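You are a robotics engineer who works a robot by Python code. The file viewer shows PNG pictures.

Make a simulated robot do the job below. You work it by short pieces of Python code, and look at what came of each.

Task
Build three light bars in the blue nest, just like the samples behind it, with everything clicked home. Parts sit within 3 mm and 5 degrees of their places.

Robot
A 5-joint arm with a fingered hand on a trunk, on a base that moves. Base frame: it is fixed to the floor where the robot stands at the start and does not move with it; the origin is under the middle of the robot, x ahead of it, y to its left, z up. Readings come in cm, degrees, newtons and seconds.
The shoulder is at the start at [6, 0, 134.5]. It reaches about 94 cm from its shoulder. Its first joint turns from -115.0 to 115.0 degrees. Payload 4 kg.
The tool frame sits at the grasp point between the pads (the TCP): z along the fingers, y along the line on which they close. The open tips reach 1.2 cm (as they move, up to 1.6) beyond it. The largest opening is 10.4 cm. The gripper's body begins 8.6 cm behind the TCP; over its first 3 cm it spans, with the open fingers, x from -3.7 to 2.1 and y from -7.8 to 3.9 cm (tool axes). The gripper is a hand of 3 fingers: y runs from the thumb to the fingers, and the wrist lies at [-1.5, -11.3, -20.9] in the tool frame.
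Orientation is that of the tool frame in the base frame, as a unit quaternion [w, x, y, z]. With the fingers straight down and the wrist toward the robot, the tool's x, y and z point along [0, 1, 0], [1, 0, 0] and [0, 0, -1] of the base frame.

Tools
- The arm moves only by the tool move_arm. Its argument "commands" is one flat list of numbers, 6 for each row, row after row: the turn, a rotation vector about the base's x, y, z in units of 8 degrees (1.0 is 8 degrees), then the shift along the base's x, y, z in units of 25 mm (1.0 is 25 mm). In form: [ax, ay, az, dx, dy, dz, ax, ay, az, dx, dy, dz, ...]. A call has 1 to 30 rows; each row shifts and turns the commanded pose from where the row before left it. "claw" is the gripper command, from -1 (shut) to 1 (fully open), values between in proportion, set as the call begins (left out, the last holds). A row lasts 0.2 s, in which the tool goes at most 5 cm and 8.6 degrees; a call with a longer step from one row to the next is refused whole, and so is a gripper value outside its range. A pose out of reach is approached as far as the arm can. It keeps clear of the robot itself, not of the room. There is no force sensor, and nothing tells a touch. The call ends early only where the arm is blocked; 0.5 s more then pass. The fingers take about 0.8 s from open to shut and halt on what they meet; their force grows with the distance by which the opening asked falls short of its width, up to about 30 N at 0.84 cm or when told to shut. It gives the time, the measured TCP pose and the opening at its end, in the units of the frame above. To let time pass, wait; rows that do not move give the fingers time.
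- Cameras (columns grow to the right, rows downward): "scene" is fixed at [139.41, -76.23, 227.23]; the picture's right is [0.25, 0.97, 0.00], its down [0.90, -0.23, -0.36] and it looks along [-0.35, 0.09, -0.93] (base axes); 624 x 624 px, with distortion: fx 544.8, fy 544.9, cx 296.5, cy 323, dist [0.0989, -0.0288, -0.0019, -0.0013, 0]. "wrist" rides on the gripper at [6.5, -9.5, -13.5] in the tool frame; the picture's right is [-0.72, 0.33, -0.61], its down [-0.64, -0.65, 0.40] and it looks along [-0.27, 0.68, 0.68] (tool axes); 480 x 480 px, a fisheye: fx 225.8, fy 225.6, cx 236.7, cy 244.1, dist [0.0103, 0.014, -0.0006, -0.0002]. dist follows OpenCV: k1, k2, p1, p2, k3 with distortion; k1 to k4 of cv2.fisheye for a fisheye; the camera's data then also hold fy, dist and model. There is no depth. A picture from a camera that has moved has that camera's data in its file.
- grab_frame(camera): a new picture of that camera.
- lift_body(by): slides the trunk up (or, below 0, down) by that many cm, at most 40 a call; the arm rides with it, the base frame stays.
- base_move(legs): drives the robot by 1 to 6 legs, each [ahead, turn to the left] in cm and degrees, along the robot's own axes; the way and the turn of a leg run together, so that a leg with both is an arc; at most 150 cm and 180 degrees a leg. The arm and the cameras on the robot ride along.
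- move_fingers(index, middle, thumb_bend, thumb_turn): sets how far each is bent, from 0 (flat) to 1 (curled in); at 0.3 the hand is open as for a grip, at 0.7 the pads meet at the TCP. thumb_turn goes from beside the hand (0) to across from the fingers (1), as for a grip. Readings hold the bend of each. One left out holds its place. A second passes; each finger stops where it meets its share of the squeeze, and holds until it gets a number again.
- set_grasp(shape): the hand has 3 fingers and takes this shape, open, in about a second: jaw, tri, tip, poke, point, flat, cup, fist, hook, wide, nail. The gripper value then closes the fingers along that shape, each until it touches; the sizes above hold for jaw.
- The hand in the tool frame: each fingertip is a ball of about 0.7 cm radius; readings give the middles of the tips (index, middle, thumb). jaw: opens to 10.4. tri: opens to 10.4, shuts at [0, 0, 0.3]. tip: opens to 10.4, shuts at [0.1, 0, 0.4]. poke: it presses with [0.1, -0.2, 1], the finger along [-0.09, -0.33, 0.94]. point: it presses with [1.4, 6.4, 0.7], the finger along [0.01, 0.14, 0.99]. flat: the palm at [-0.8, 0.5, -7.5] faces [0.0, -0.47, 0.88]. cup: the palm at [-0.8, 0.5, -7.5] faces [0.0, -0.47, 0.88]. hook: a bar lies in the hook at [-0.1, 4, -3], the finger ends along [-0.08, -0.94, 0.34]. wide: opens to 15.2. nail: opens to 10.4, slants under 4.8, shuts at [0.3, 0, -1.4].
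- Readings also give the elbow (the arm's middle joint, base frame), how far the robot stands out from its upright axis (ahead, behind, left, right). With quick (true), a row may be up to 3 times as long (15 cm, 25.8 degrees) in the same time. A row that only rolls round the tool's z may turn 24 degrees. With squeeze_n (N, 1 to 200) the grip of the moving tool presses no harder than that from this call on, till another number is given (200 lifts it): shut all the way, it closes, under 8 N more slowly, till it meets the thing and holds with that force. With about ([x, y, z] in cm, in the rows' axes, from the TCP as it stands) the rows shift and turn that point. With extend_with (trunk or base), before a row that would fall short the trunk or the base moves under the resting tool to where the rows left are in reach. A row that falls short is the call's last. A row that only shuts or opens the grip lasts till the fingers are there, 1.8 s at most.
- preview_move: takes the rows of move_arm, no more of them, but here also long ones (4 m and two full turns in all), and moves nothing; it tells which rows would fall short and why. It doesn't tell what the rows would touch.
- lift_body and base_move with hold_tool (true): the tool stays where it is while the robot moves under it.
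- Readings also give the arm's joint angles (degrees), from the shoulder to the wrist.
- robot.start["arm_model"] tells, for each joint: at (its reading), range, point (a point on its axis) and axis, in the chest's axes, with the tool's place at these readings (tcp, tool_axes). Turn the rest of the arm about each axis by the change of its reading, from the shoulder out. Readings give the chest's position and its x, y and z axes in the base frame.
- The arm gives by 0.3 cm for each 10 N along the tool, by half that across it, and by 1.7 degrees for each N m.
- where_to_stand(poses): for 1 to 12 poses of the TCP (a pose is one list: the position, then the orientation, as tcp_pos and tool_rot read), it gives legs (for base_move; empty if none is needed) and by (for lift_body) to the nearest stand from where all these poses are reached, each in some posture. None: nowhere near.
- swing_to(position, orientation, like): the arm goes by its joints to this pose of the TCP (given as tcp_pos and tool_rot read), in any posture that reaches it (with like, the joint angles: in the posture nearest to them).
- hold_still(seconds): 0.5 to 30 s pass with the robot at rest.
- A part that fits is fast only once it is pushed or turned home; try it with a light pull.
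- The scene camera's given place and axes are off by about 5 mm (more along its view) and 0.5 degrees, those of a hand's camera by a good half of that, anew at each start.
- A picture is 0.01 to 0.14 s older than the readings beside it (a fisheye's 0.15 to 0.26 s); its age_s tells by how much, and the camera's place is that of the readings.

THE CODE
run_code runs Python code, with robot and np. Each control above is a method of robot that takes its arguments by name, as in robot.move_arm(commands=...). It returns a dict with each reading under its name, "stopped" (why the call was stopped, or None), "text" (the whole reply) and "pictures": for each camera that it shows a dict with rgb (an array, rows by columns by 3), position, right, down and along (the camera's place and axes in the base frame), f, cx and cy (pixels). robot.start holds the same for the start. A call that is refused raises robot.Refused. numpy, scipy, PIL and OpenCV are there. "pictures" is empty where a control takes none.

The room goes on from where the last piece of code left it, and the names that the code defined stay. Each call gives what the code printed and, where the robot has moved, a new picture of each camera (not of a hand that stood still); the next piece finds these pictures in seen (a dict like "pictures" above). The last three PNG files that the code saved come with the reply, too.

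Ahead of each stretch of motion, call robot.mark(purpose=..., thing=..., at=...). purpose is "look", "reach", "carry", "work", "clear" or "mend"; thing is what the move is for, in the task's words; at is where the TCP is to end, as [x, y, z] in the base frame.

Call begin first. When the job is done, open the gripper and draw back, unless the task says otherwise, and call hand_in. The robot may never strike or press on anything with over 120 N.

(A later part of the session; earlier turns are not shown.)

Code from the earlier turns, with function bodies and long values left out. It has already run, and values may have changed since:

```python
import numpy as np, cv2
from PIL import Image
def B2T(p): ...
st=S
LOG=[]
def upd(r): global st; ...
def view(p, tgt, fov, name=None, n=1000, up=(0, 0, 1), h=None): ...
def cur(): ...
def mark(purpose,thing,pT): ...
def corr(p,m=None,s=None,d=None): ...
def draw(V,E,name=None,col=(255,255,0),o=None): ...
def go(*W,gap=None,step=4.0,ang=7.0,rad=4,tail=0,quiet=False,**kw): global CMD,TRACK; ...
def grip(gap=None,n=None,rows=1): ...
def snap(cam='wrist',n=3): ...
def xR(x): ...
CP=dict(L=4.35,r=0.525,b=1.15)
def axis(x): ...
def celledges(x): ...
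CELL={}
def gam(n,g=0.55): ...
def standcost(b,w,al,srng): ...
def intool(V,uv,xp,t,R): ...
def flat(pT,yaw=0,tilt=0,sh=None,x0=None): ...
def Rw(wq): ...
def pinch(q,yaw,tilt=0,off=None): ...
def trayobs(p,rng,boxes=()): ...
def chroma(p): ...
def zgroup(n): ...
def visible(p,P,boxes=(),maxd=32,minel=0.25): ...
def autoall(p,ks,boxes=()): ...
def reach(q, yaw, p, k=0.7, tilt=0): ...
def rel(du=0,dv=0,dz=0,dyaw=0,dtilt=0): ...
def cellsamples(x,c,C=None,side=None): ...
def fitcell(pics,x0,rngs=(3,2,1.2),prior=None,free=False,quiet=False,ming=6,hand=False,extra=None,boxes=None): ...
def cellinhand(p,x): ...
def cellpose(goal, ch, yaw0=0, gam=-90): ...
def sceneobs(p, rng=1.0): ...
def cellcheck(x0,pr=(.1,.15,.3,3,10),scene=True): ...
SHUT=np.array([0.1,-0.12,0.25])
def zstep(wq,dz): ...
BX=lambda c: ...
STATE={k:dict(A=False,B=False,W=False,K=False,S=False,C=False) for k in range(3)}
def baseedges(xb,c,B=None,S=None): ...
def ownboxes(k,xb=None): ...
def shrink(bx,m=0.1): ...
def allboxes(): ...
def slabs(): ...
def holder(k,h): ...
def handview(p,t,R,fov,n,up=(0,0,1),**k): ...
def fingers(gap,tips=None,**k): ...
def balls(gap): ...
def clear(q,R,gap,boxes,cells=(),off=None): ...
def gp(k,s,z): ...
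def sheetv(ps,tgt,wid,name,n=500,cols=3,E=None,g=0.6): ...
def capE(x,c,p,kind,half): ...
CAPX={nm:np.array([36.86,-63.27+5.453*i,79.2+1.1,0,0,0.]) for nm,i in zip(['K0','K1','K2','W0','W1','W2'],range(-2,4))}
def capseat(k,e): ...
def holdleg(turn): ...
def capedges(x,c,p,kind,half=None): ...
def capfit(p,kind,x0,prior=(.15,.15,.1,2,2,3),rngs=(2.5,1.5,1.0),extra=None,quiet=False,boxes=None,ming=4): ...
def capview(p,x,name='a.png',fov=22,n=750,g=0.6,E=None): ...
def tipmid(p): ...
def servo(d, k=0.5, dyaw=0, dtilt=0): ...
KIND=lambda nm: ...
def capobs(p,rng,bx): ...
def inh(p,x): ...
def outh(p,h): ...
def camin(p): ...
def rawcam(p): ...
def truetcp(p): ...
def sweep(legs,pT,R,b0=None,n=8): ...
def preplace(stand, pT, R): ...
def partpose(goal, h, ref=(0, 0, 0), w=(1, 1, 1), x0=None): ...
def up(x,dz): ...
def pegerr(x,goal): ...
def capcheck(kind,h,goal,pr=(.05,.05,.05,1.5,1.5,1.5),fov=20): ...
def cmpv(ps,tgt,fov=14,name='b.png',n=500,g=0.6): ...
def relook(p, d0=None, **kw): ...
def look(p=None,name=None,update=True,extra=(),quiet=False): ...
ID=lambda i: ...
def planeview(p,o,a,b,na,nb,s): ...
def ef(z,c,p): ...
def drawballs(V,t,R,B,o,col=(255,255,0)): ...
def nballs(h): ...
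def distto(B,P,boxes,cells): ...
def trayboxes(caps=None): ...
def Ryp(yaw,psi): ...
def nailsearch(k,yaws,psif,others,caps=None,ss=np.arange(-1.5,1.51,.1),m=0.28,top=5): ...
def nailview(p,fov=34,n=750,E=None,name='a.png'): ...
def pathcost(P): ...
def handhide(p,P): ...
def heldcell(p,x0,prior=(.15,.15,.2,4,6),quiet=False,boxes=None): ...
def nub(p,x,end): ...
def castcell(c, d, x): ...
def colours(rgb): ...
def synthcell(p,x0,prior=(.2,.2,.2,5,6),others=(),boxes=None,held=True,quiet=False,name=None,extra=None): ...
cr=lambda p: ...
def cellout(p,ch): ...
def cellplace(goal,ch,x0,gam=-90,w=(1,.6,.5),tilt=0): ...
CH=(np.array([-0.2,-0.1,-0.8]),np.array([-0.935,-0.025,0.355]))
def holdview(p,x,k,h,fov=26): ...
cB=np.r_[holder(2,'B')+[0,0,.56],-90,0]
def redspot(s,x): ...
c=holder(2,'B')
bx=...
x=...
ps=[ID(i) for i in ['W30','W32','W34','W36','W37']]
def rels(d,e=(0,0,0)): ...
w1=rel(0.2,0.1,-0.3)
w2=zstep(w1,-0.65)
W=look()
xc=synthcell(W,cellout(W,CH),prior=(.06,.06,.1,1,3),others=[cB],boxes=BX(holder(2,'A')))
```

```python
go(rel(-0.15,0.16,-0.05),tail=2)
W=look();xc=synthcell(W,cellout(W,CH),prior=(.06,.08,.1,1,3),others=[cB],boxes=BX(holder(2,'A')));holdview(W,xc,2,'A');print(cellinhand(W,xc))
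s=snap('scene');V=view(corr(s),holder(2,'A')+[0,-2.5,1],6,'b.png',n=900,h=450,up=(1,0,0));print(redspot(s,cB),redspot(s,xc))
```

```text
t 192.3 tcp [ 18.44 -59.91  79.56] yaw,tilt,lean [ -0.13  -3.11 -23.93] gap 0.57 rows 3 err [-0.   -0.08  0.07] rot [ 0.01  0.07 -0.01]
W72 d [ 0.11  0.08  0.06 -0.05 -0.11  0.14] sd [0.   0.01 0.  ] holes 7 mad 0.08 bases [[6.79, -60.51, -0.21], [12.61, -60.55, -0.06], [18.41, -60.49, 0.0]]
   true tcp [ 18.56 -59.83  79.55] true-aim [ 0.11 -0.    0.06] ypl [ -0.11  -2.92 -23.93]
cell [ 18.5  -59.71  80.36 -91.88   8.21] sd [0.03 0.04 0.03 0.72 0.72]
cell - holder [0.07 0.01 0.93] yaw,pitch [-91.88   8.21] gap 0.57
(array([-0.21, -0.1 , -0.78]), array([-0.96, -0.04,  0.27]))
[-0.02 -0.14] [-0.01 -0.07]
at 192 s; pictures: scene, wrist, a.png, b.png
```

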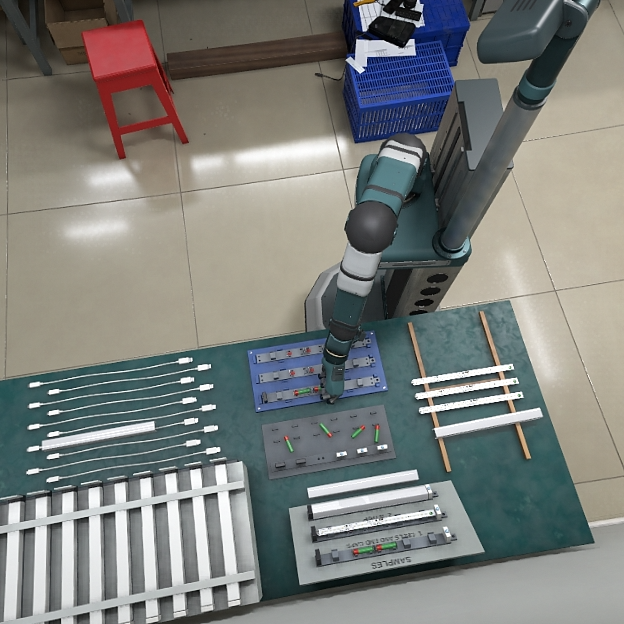

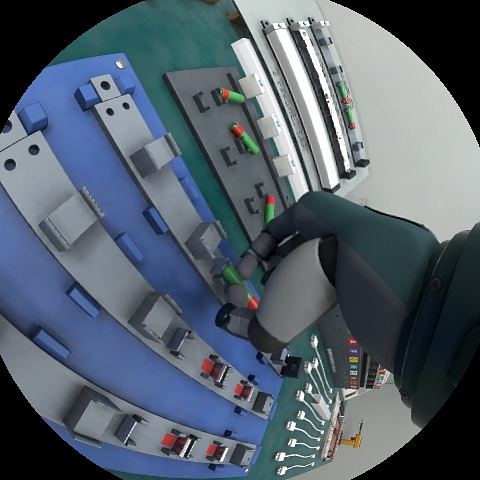

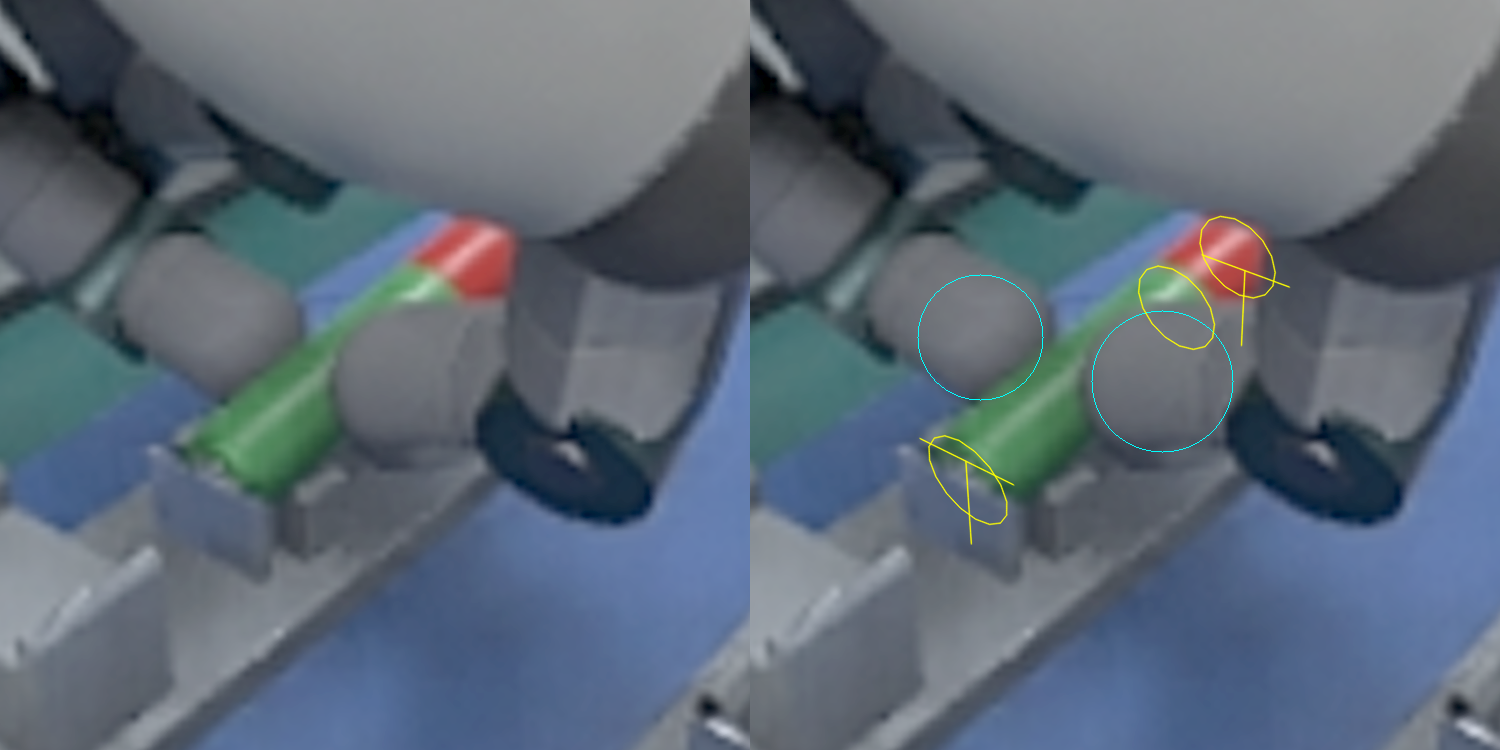

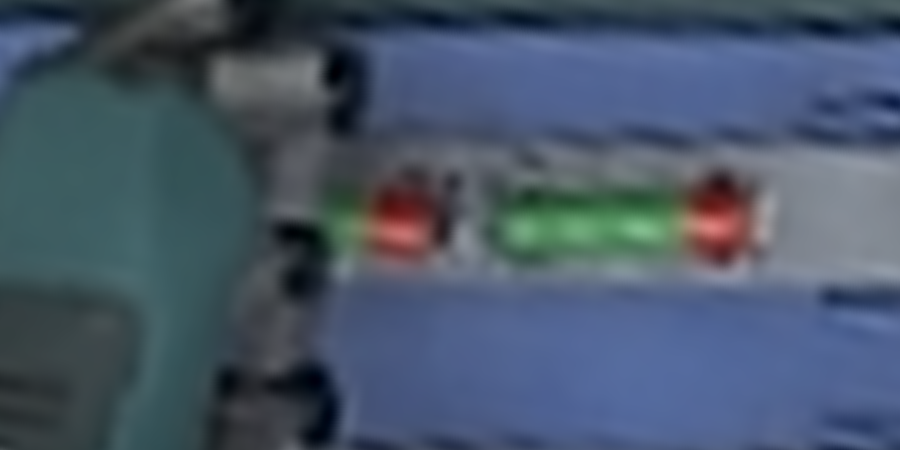

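```python
mark('clear','cell',B2T(cur()[0])+[0,0,4.5])
grip(1.6,n=30)
go(rel(0,0,4.6),step=2.5,quiet=True)
upd(robot.set_grasp(shape='tip'))
STATE[2]['A']=True
W=look();cA=np.r_[holder(2,'A')+[0,0,.8],-90,0];cB=np.r_[holder(2,'B')+[0,0,.7],-88,-3]
def BXh(k):
    o=[]
    for h in 'AB':
        c=holder(k,h);o+=[(c+[-.75,2.31,0],c+[.75,2.45,1.0]),(c+[-.75,-2.45,0],c+[.75,-2.31,1.0])]+[(c+[a*.78-.13,s*1.7-.3,0],c+[a*.78+.13,s*1.7+.3,.7]) for a in(-1,1) for s in(-1,1)]
    return o
def seatfit(p,k,h,z=.65,others=(),quiet=False):
    c=holder(k,h);x=fitcell([p],np.r_[c+[0,0,z],-90,0],prior=(.04,.06,.3,1.5,6),rngs=(3,2,1.2),boxes=BXh(k),hand=True,quiet=True)
    if not quiet: print(k,h,'off',x[:3]-c,'yaw %.1f  red end %.2f green end %.2f'%(x[3],x[2]-c[2]+2.1*axis(x)[2],x[2]-c[2]-2.1*axis(x)[2]))
    return x
xa=seatfit(W,2,'A',.8);xb=seatfit(W,2,'B')
V=view(corr(W),holder(2,'A')+[0,-2,.6],34,n=900,h=700);o=V['rgb'].copy();draw(V,np.r_[celledges(xa),celledges(xb)],o=o);Image.fromarray(np.hstack([V['rgb'],o])).save('a.png');gam('a.png',.75)
```

```text
t 193.6 tcp [ 18.39 -59.9   79.35] [ -0.13  -3.11 -23.93] gap 1.61 bend [0.73, 0.94, 0.5, 1.0] tips [[0.32, 1.48, -1.29], [-0.79, -0.4, -4.77], [0.36, -1.51, -1.5]]
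W74 d [ 0.08  0.1   0.13 -0.02 -0.22 -0.03] sd [0.01 0.01 0.01] holes 5 mad 0.08 bases [[6.79, -60.5, -0.22], [12.61, -60.55, -0.08], [18.42, -60.49, 0.02]]
   true tcp [ 18.52 -59.78  84.07] true-aim [ 0.07  0.04 -0.02] ypl [ -0.09  -2.92 -23.94]
2 A off [ 0.   -0.01  0.97] yaw -90.4  red end 1.24 green end 0.70
2 B off [ 0.02 -0.    0.6 ] yaw -90.1  red end 0.64 green end 0.55
at 200 s; pictures: scene, wrist, a.png
```

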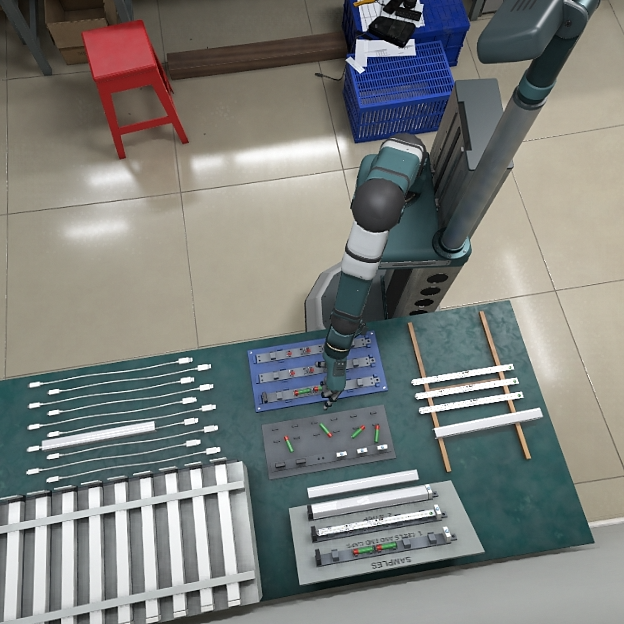

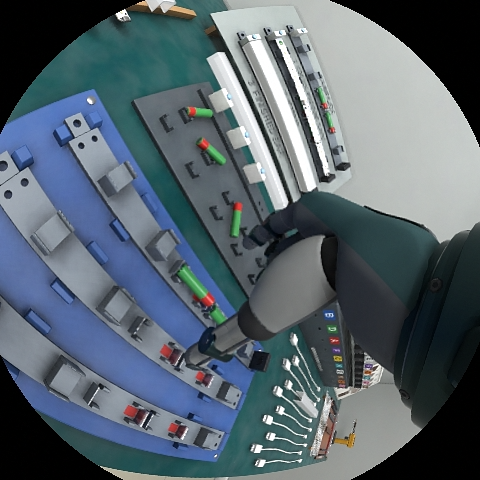

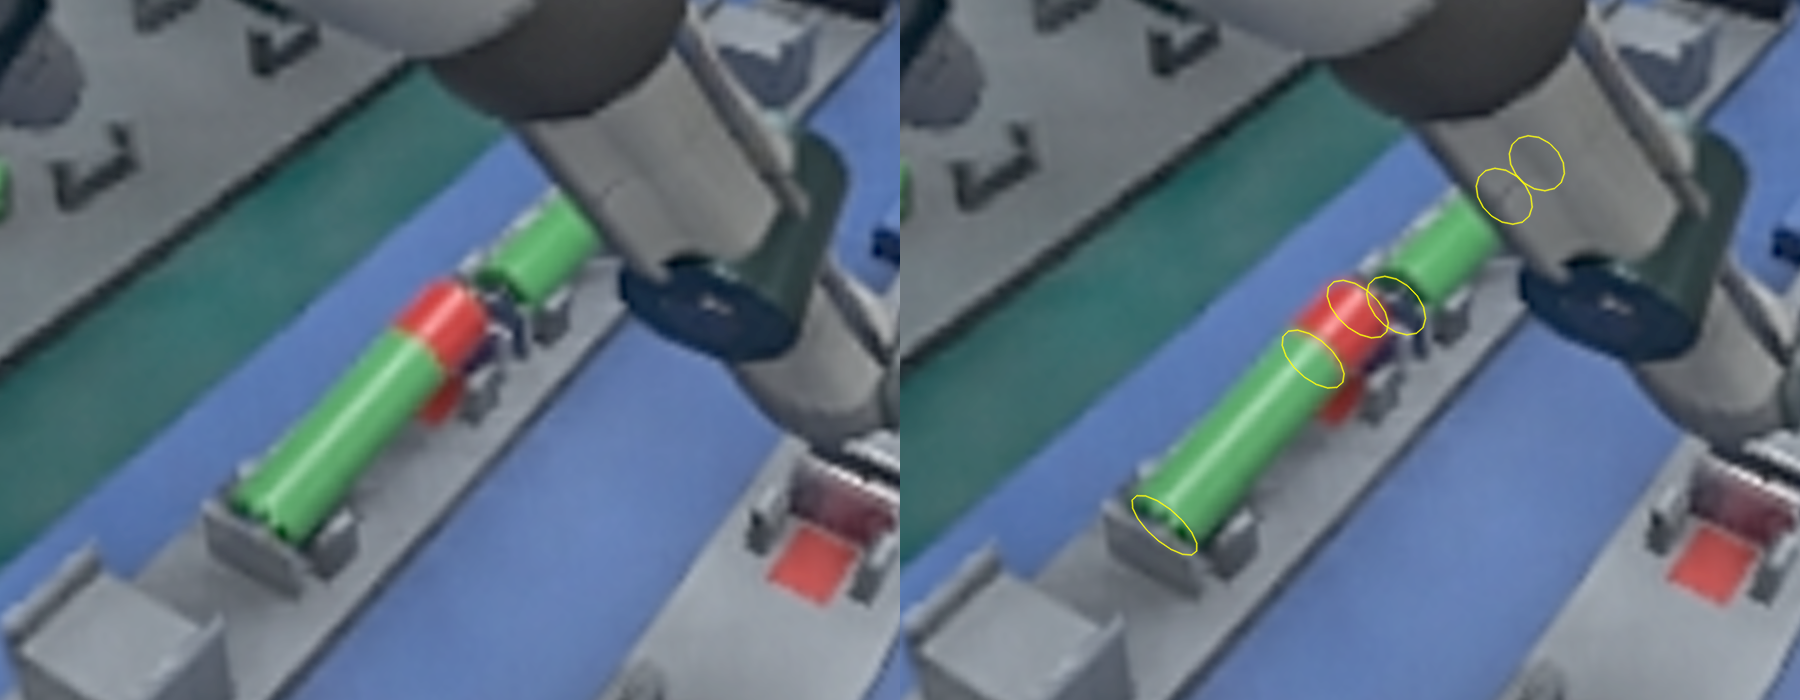

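```python
c=holder(2,'A');mark('work','cell',c+[0,-.3,1.7])
w1=pinch(c+[-0.08,-0.35,2.3],-4,0,off=SHUT);w2=pinch(c+[-0.08,-0.35,0.55],-4,0,off=SHUT)
go(zstep(w1,0.8),w1,gap=0,step=1.0,squeeze_n=30,rad=0.5,quiet=True)
go(w2,step=0.5,tail=2)
W=look();xa=seatfit(W,2,'A',.65);print(tipmid(W)-c,st['fingertips'])
def seatview(p,k,E=(),fov=34,name='a.png'):
    V=view(corr(p),holder(k,'A')+[0,-2.7,.6],fov,n=900,h=700);o=V['rgb'].copy()
    for x in E: draw(V,celledges(x),o=o)
    Image.fromarray(np.hstack([V['rgb'],o])).save(name);gam(name,.75)
seatview(W,2,[xa],40)
```

```text
(aim differs from tracked by [ 0.09 -0.01  0.02] )
t 205.1 tcp [ 18.58 -60.18  81.2 ] yaw,tilt,lean [ -4.07   0.51 -22.37] gap 0.0 rows 7 err [ 0.11 -0.13  0.95] rot [-0.22 -0.49 -0.07]
W75 d [ 0.18  0.06  0.01 -0.08 -0.06 -0.01] sd [0.01 0.01 0.  ] holes 8 mad 0.08 bases [[6.79, -60.5, -0.31], [12.62, -60.55, -0.02], [18.41, -60.49, 0.01]]
   true tcp [ 18.67 -60.04  81.19] true-aim [0.27 0.03 0.94] ypl [ -3.94   0.52 -22.45]
2 A off [ 0.01 -0.    0.52] yaw -90.2  red end 0.57 green end 0.47
[ 0.01 -0.43  1.37] [[0.27, 0.18, 0.42], [-0.97, -0.39, -4.98], [-0.16, -0.63, 0.37]]
at 205 s; pictures: scene, wrist, a.png
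```

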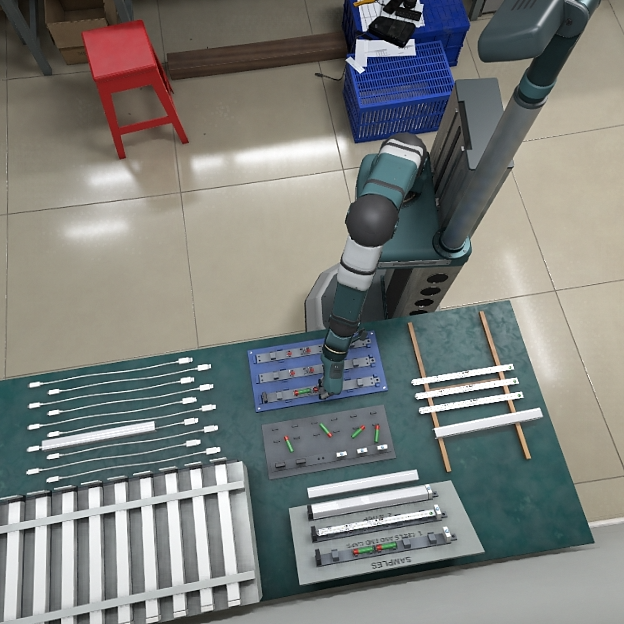

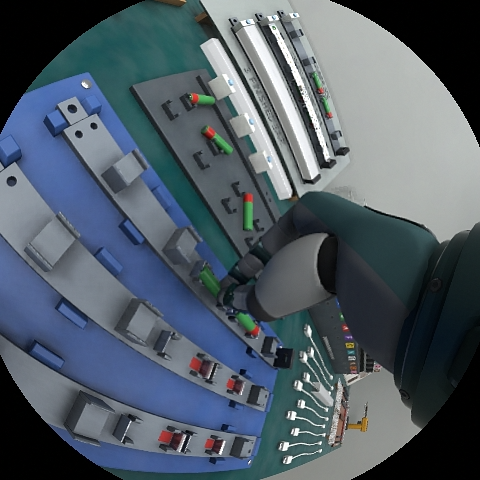

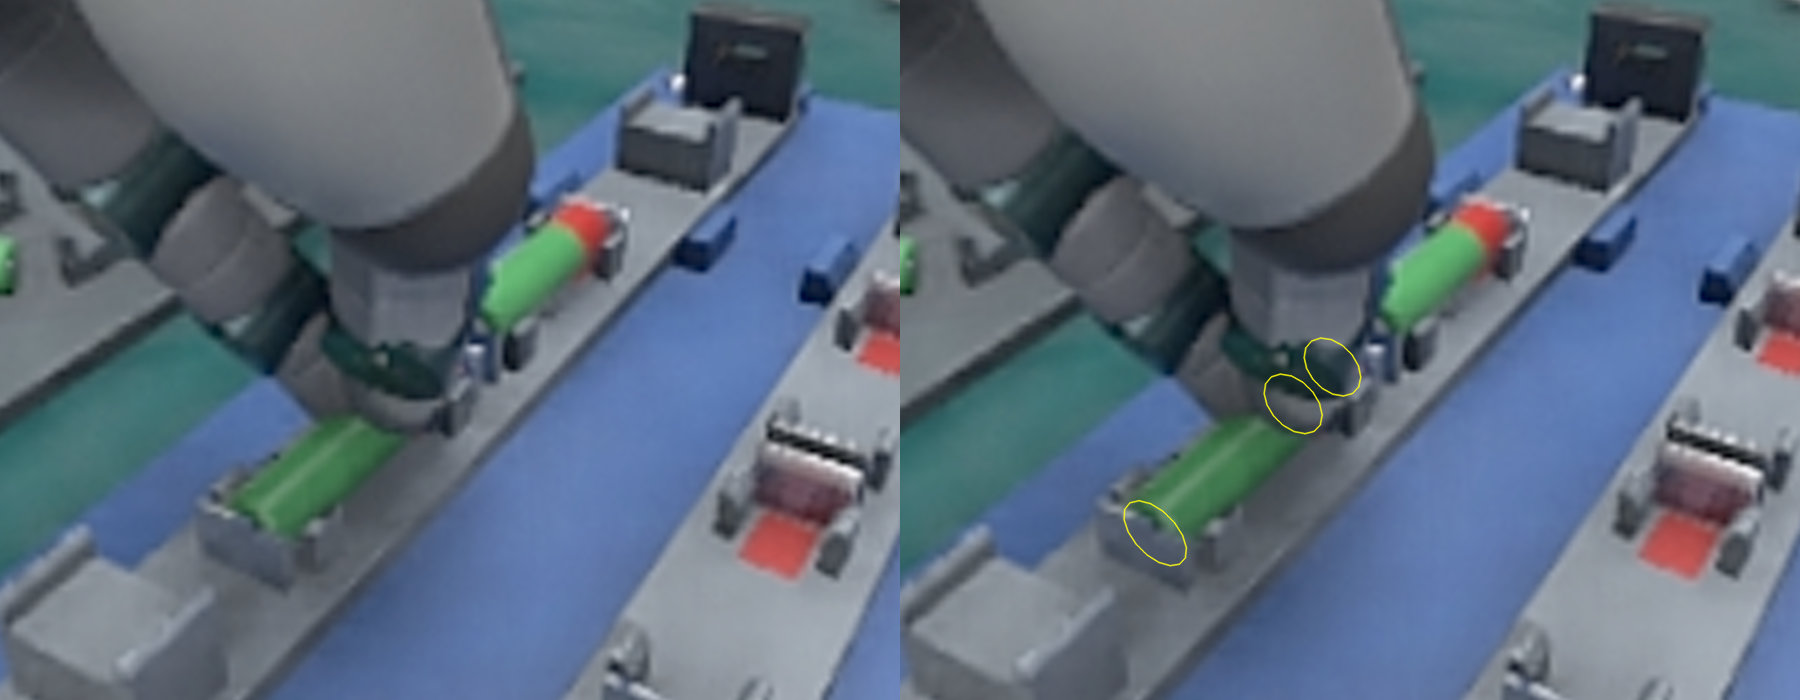

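```python
c=holder(2,'B');mark('mend','cell',c+[0,.4,1.7])
w0=rel(0,0,2.3);w1=pinch(c+[-0.12,0.4,2.5],-6,0,off=SHUT);w2=pinch(c+[-0.12,0.4,1.9],-6,0,off=SHUT);w3=pinch(c+[-0.12,0.4,0.5],-6,0,off=SHUT)
go(w0,w1,w2,step=2.0,rad=0.8,quiet=True)
go(w3,step=0.5,tail=2)
W=look();xa=seatfit(W,2,'A',.6);xb=seatfit(W,2,'B',.6);print(tipmid(W)-c,st['fingertips']);seatview(W,2,[xa,xb],40)
```

```text
t 208.3 tcp [ 18.54 -64.85  81.09] yaw,tilt,lean [ -5.93   0.52 -24.65] gap 0.0 rows 6 err [ 0.12 -0.13  0.89] rot [-0.31 -0.49  0.16]
W76 d [ 0.08  0.02  0.01 -0.03 -0.    0.  ] sd [0.01 0.01 0.01] holes 3 mad 0.08 bases [[6.8, -60.48, -0.22], [12.61, -60.53, -0.06], [18.41, -60.5, -0.02]]
   true tcp [ 18.7  -64.74  81.18] true-aim [ 0.29 -0.02  0.98] ypl [ -6.03   0.57 -24.66]
2 A off [ 0.02 -0.04  0.48] yaw -92.3  red end 0.49 green end 0.46
2 B off [ 0.01 -0.    0.56] yaw -89.8  red end 0.72 green end 0.40
[0.03 0.2  1.57] [[0.14, -0.08, 0.29], [-0.97, -0.39, -4.98], [-0.38, -0.38, 0.2]]
at 208 s; pictures: scene, wrist, a.png
```

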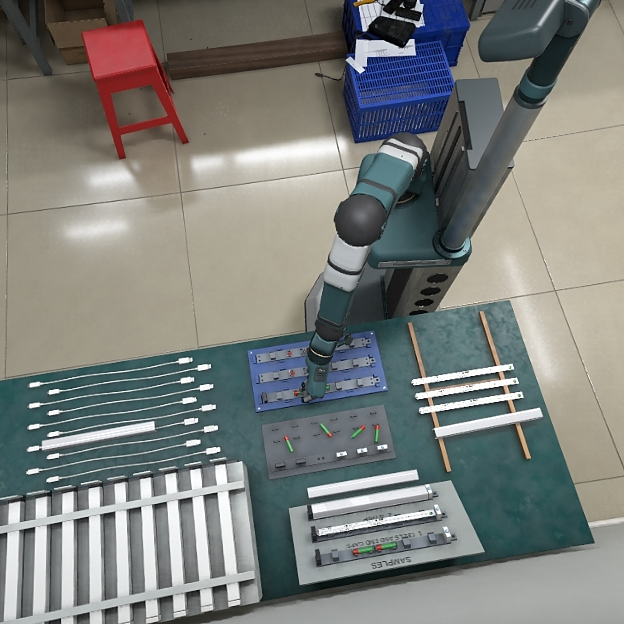

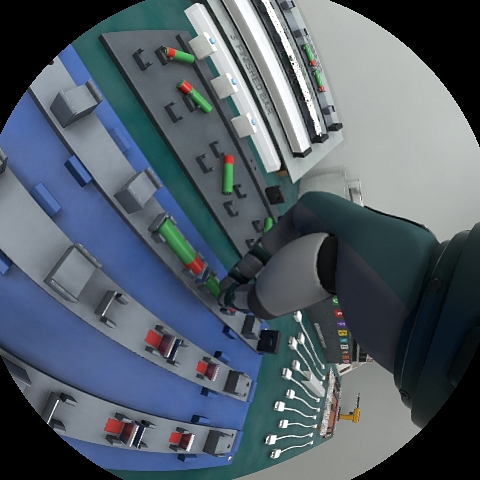

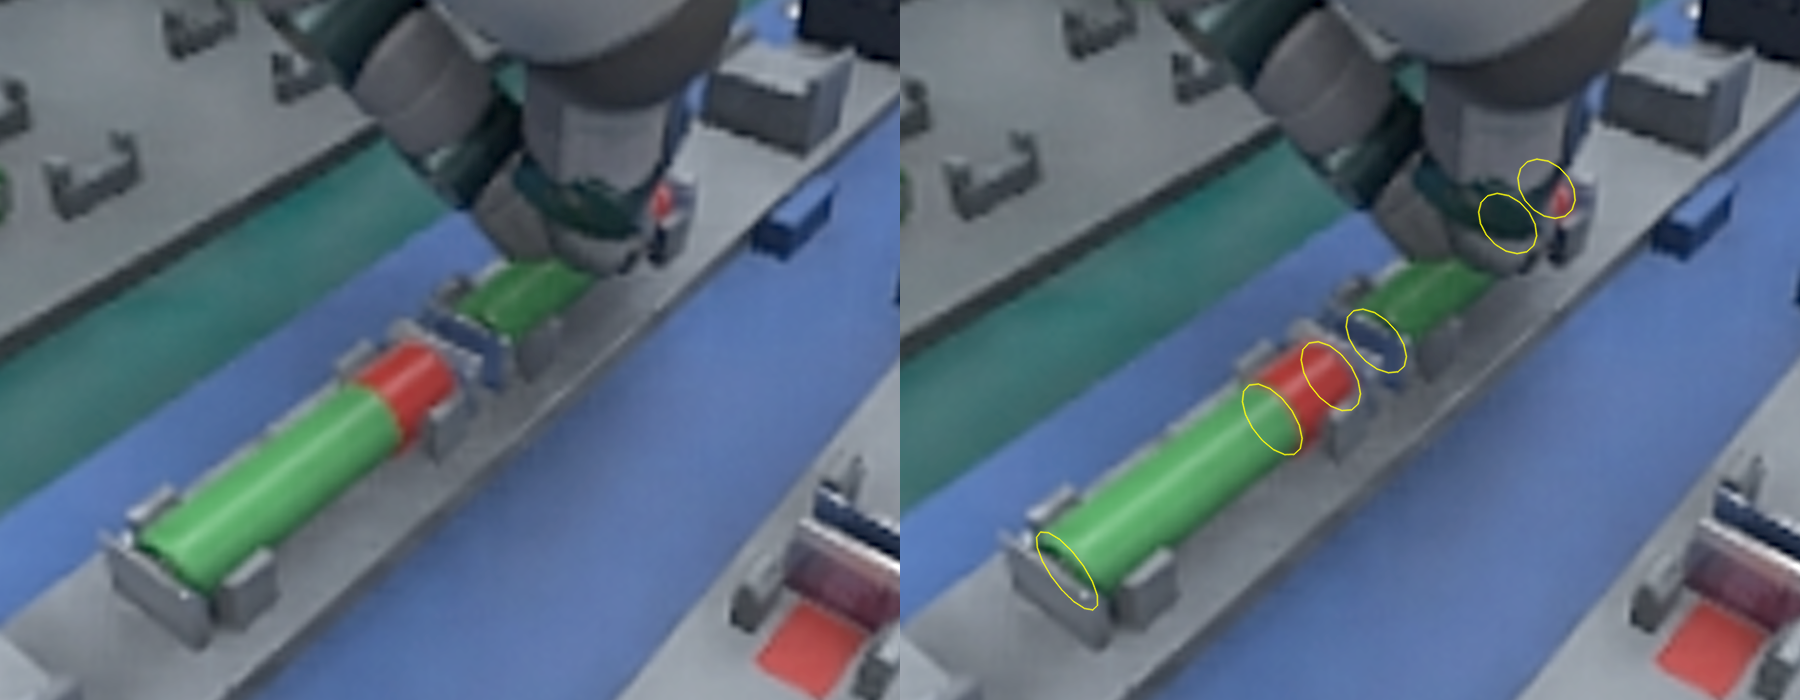

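```python
q=CAPX['K1'][:3]+[0,0,0.55];mark('reach','black end cap',q)
go(rel(1.0,-0.5,5.2),step=3,tail=1,quiet=True)
W=look();xa=seatfit(W,2,'A',.55);xb=seatfit(W,2,'B',.55);seatview(W,2,[xa,xb],32,'b.png')
wq=pinch(q+[-0.25,-0.05,0.9],0,5);w0=rel()
go([30,-68,85.6,wq[3],wq[4]],zstep(wq,2.4),wq,gap=2.6,tail=2,rad=3)
W=look();x=capfit(W,'black',CAPX['K1']);capview(W,x);print(tipmid(W)-x[:3],st['fingertips'])
```

```text
W77 d [-0.    0.03 -0.03  0.01 -0.15  0.  ] sd [0.01 0.01 0.01] holes 4 mad 0.07 bases [[6.8, -60.5, -0.19], [12.62, -60.55, -0.08], [18.42, -60.47, 0.02]]
   true tcp [ 19.46 -65.16  85.44] true-aim [0.04 0.07 0.04] ypl [ -5.97   0.08 -24.24]
2 A off [ 0.02 -0.05  0.48] yaw -90.9  red end 0.49 green end 0.47
2 B off [ 0.01 -0.02  0.5 ] yaw -90.1  red end 0.64 green end 0.37
t 211.7 tcp [ 36.54 -68.52  82.1 ] yaw,tilt,lean [ -0.34   5.23 -26.7 ] gap 2.68 rows 8 err [-0.11  0.1   0.03] rot [ 0.35 -0.23 -0.31]
W78 d [ 0.17 -0.14  0.02  0.02 -0.05  0.09] sd [0.01 0.01 0.02] holes 0 mad 0.06 bases [[6.8, -60.49, -0.22], [12.61, -60.55, -0.07], [18.42, -60.48, 0.01]]
   true tcp [ 36.71 -68.4   82.24] true-aim [0.06 0.2  0.16] ypl [ -0.23   5.25 -26.77]
cap [ 36.87 -68.75  80.25  -0.81  -0.27  -0.71] sd [0.05 0.05 0.05 0.82 0.82 0.86] n 57 mad 0.07
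[-0.19  0.15  1.64] [[0.01, 2.03, 0.42], [-0.89, -0.33, -4.67], [-0.04, -2.14, 0.36]]
at 212 s; pictures: scene, wrist, b.png, a.png
```

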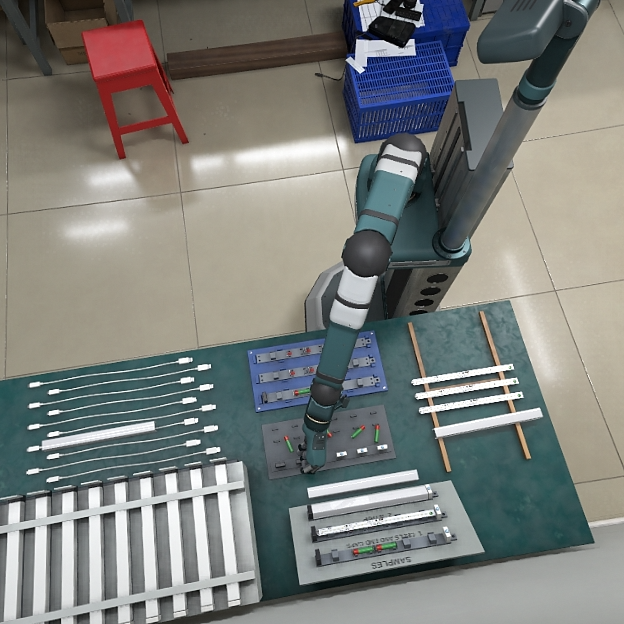

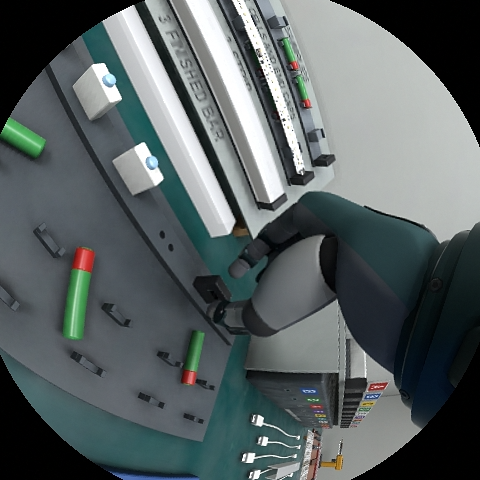

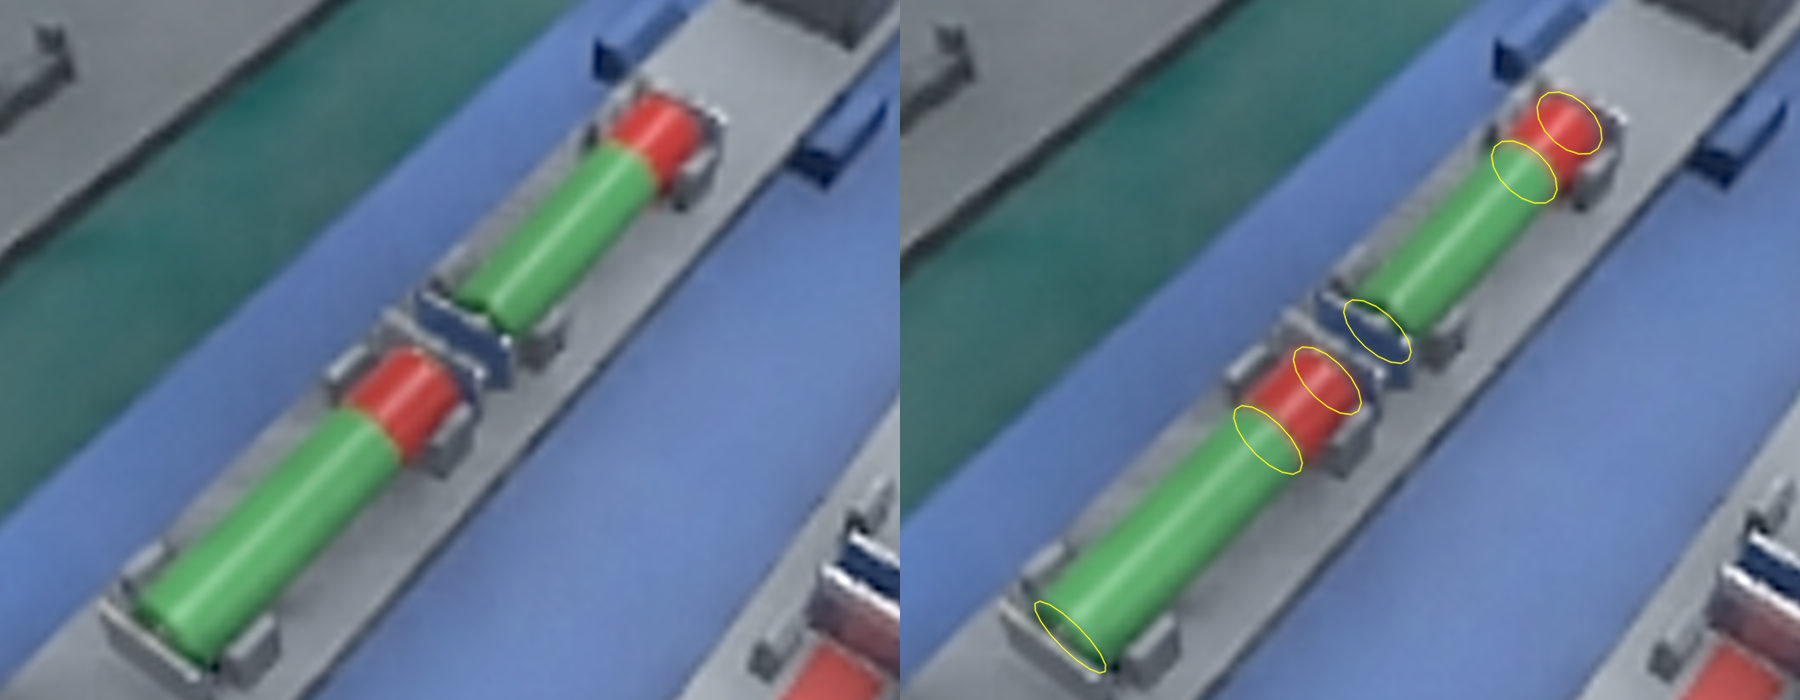

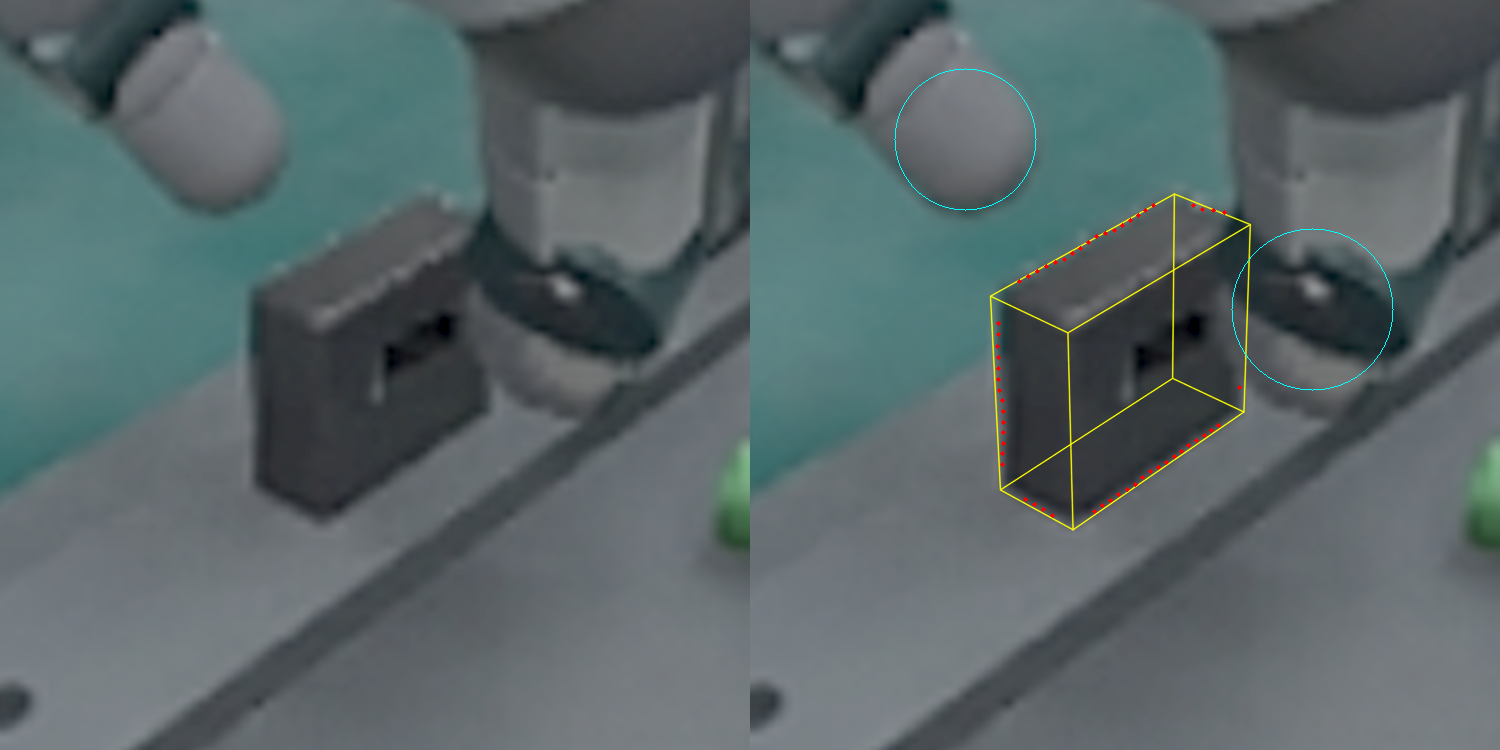

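```python
go(rel(0.18,-0.1,-1.1),tail=1,gap=2.0)
grip(n=25)
W=look();x=capfit(W,'black',CAPX['K1']-[0.01,0,0.03,0,0,0],prior=(.04,.03,.02,1,2,2));H0=inh(W,x);capview(W,x);print(tipmid(W)-x[:3],H0[0])
```

```text
t 213.3 tcp [ 36.81 -68.64  81.05] yaw,tilt,lean [ -0.34   5.23 -26.7 ] gap 1.41 rows 2 err [-0.02  0.05  0.08] rot [ 0.34 -0.23 -0.31]
t 214.4 tcp [ 36.79 -68.66  81.01] [ -0.34   5.23 -26.7 ] gap 1.05 bend [0.7, 0.96, 0.67, 1.0] tips [[0.04, 0.96, 0.31], [-0.9, -0.38, -5.2], [-0.06, -0.95, 0.2]]
W79 d [ 0.26 -0.09 -0.    0.07 -0.06  0.11] sd [0.01 0.01 0.02] holes 0 mad 0.08 bases [[6.8, -60.49, -0.22], [12.61, -60.55, -0.07], [18.42, -60.48, 0.01]]
   true tcp [ 36.94 -68.5   81.1 ] true-aim [0.11 0.2  0.12] ypl [ -0.25   5.18 -26.71]
cap [ 36.97 -68.67  80.28  -0.92   1.87  -2.23] sd [0.02 0.02 0.02 0.88 1.46 1.33] n 25 mad 0.19
[-0.    0.05  0.6 ] [ 0.21 -0.05  0.81]
at 214 s; pictures: scene, wrist, a.png
```

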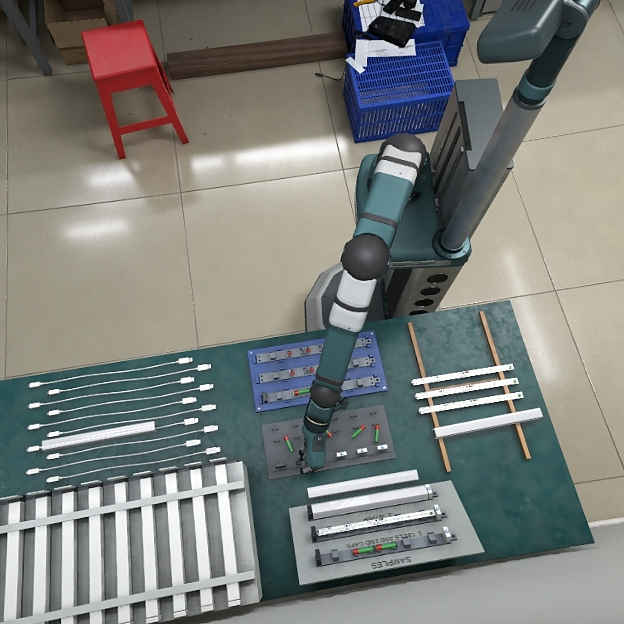

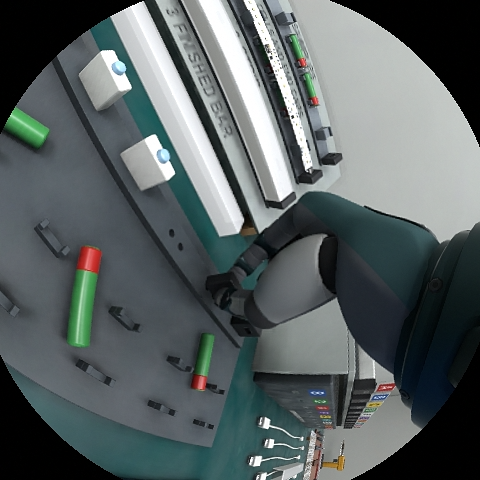

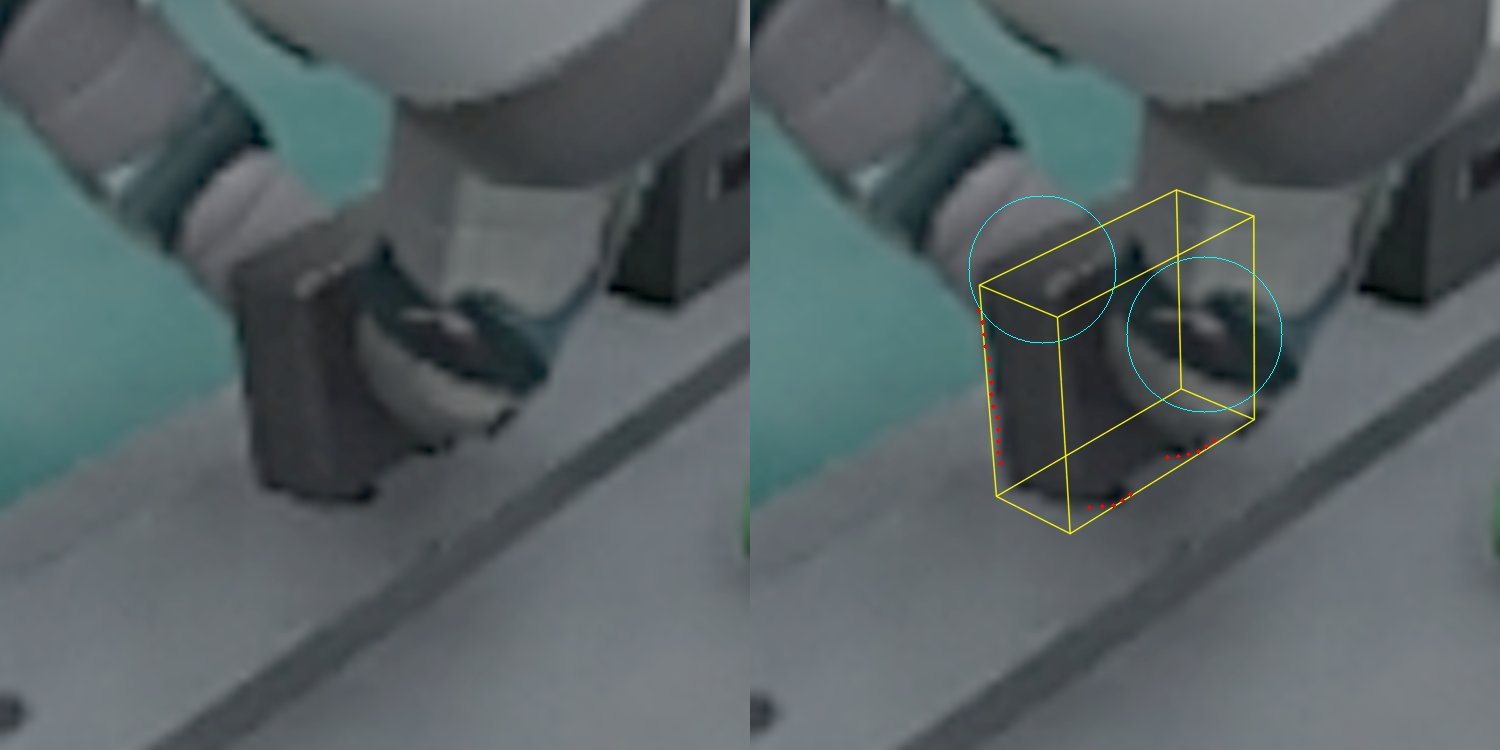

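```python
W=look()
x=capfit(W,'black',CAPX['K1']+[0.1,0,0.2,0,5,0],prior=(.1,.06,.2,3,6,4),rngs=(3,2,1.5,1));capview(W,x,fov=16);print(tipmid(W)-x[:3],st['finger_gap'],st['fingertips'])
```

```text
W80 d [ 0.26 -0.09 -0.01  0.08 -0.06  0.12] sd [0.01 0.01 0.02] holes 0 mad 0.08 bases [[6.8, -60.49, -0.22], [12.61, -60.55, -0.07], [18.42, -60.48, 0.01]]
   true tcp [ 36.94 -68.5   81.09] true-aim [0.11 0.2  0.12] ypl [ -0.24   5.18 -26.7 ]
cap [ 37.03 -68.67  80.46  -1.2    6.52  -0.56] sd [0.05 0.04 0.04 1.48 1.73 2.19] n 38 mad 0.07
[-0.07  0.05  0.41] 1.05 [[0.04, 0.96, 0.31], [-0.9, -0.38, -5.2], [-0.06, -0.95, 0.2]]
at 214 s; pictures: scene, wrist, a.png
```

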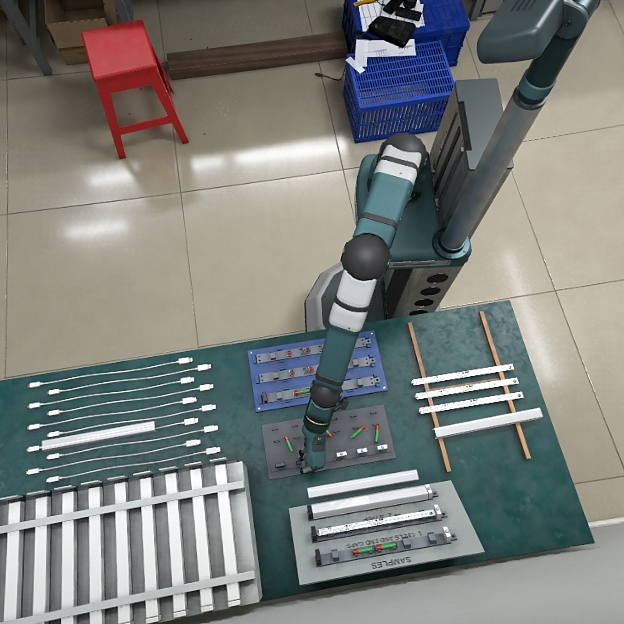

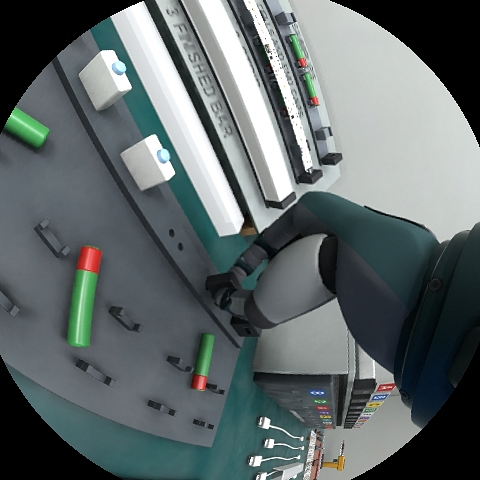

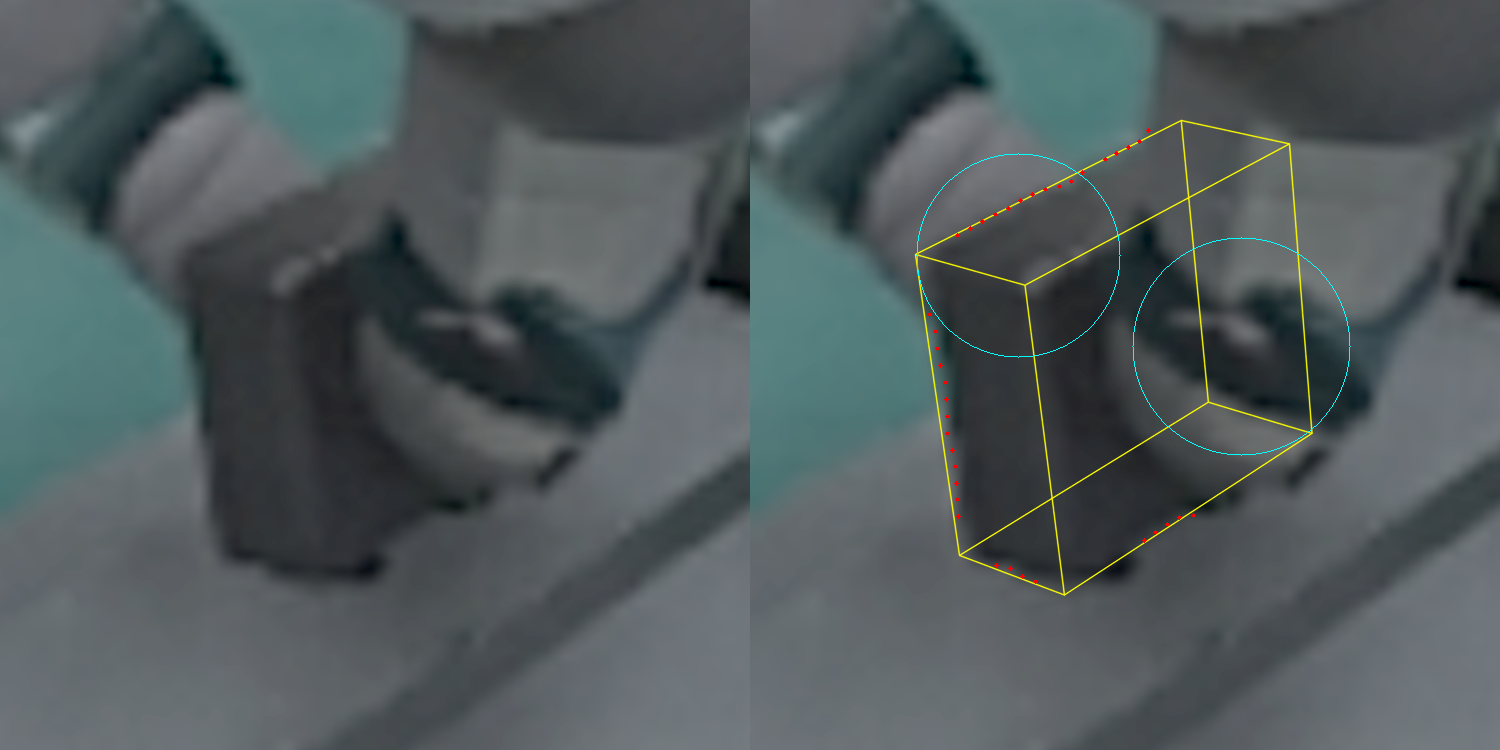

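```python
mark('mend','black end cap',B2T(cur()[0]))
go(rel(-0.2,-0.03,-0.1),gap=1.9,tail=2)
W=look(quiet=True);x=capfit(W,'black',CAPX['K1']);print(tipmid(W)-x[:3],truetcp(W)[0]-x[:3],st['fingertips'])
grip(n=25,rows=2)
W=look();x=capfit(W,'black',CAPX['K1'],prior=(.08,.05,.1,2,4,3),rngs=(3,2,1.5,1));H0=inh(W,x);capview(W,x,fov=16);print(tipmid(W)-x[:3],H0[0])
```

```text
t 215.5 tcp [ 36.62 -68.46  80.89] yaw,tilt,lean [  0.01   5.25 -27.15] gap 1.87 rows 3 err [-0.01  0.27  0.02] rot [ 0.   -0.25  0.01]
cap [ 36.89 -68.76  80.28  -0.75  -0.59  -0.29] sd [0.07 0.06 0.05 1.11 1.07 1.45] n 46 mad 0.10
[-0.18  0.16  0.39] [-0.1   0.26  0.71] [[0.07, 1.36, 0.45], [-0.8, -0.31, -4.94], [0.02, -1.58, 0.2]]
t 217.0 tcp [ 36.62 -68.46  80.88] [  0.02   5.33 -27.06] gap 0.46 bend [0.69, 0.97, 0.67, 1.0] tips [[0.08, 0.89, 0.43], [-0.88, -0.37, -5.49], [-0.06, -1.12, 0.3]]
W82 d [ 0.17  0.01  0.03  0.1  -0.04  0.05] sd [0.01 0.01 0.02] holes 0 mad 0.08 bases [[6.8, -60.49, -0.22], [12.61, -60.55, -0.07], [18.42, -60.48, 0.01]]
   true tcp [ 36.79 -68.49  80.98] true-aim [0.16 0.23 0.1 ] ypl [  0.01   5.13 -27.09]
cap [ 36.83 -68.74  80.33  -0.63  -0.19   1.66] sd [0.04 0.04 0.04 1.2  1.03 1.53] n 41 mad 0.10
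[-0.12  0.09  0.31] [ 0.08 -0.02  0.69]
at 217 s; pictures: scene, wrist, a.png
```

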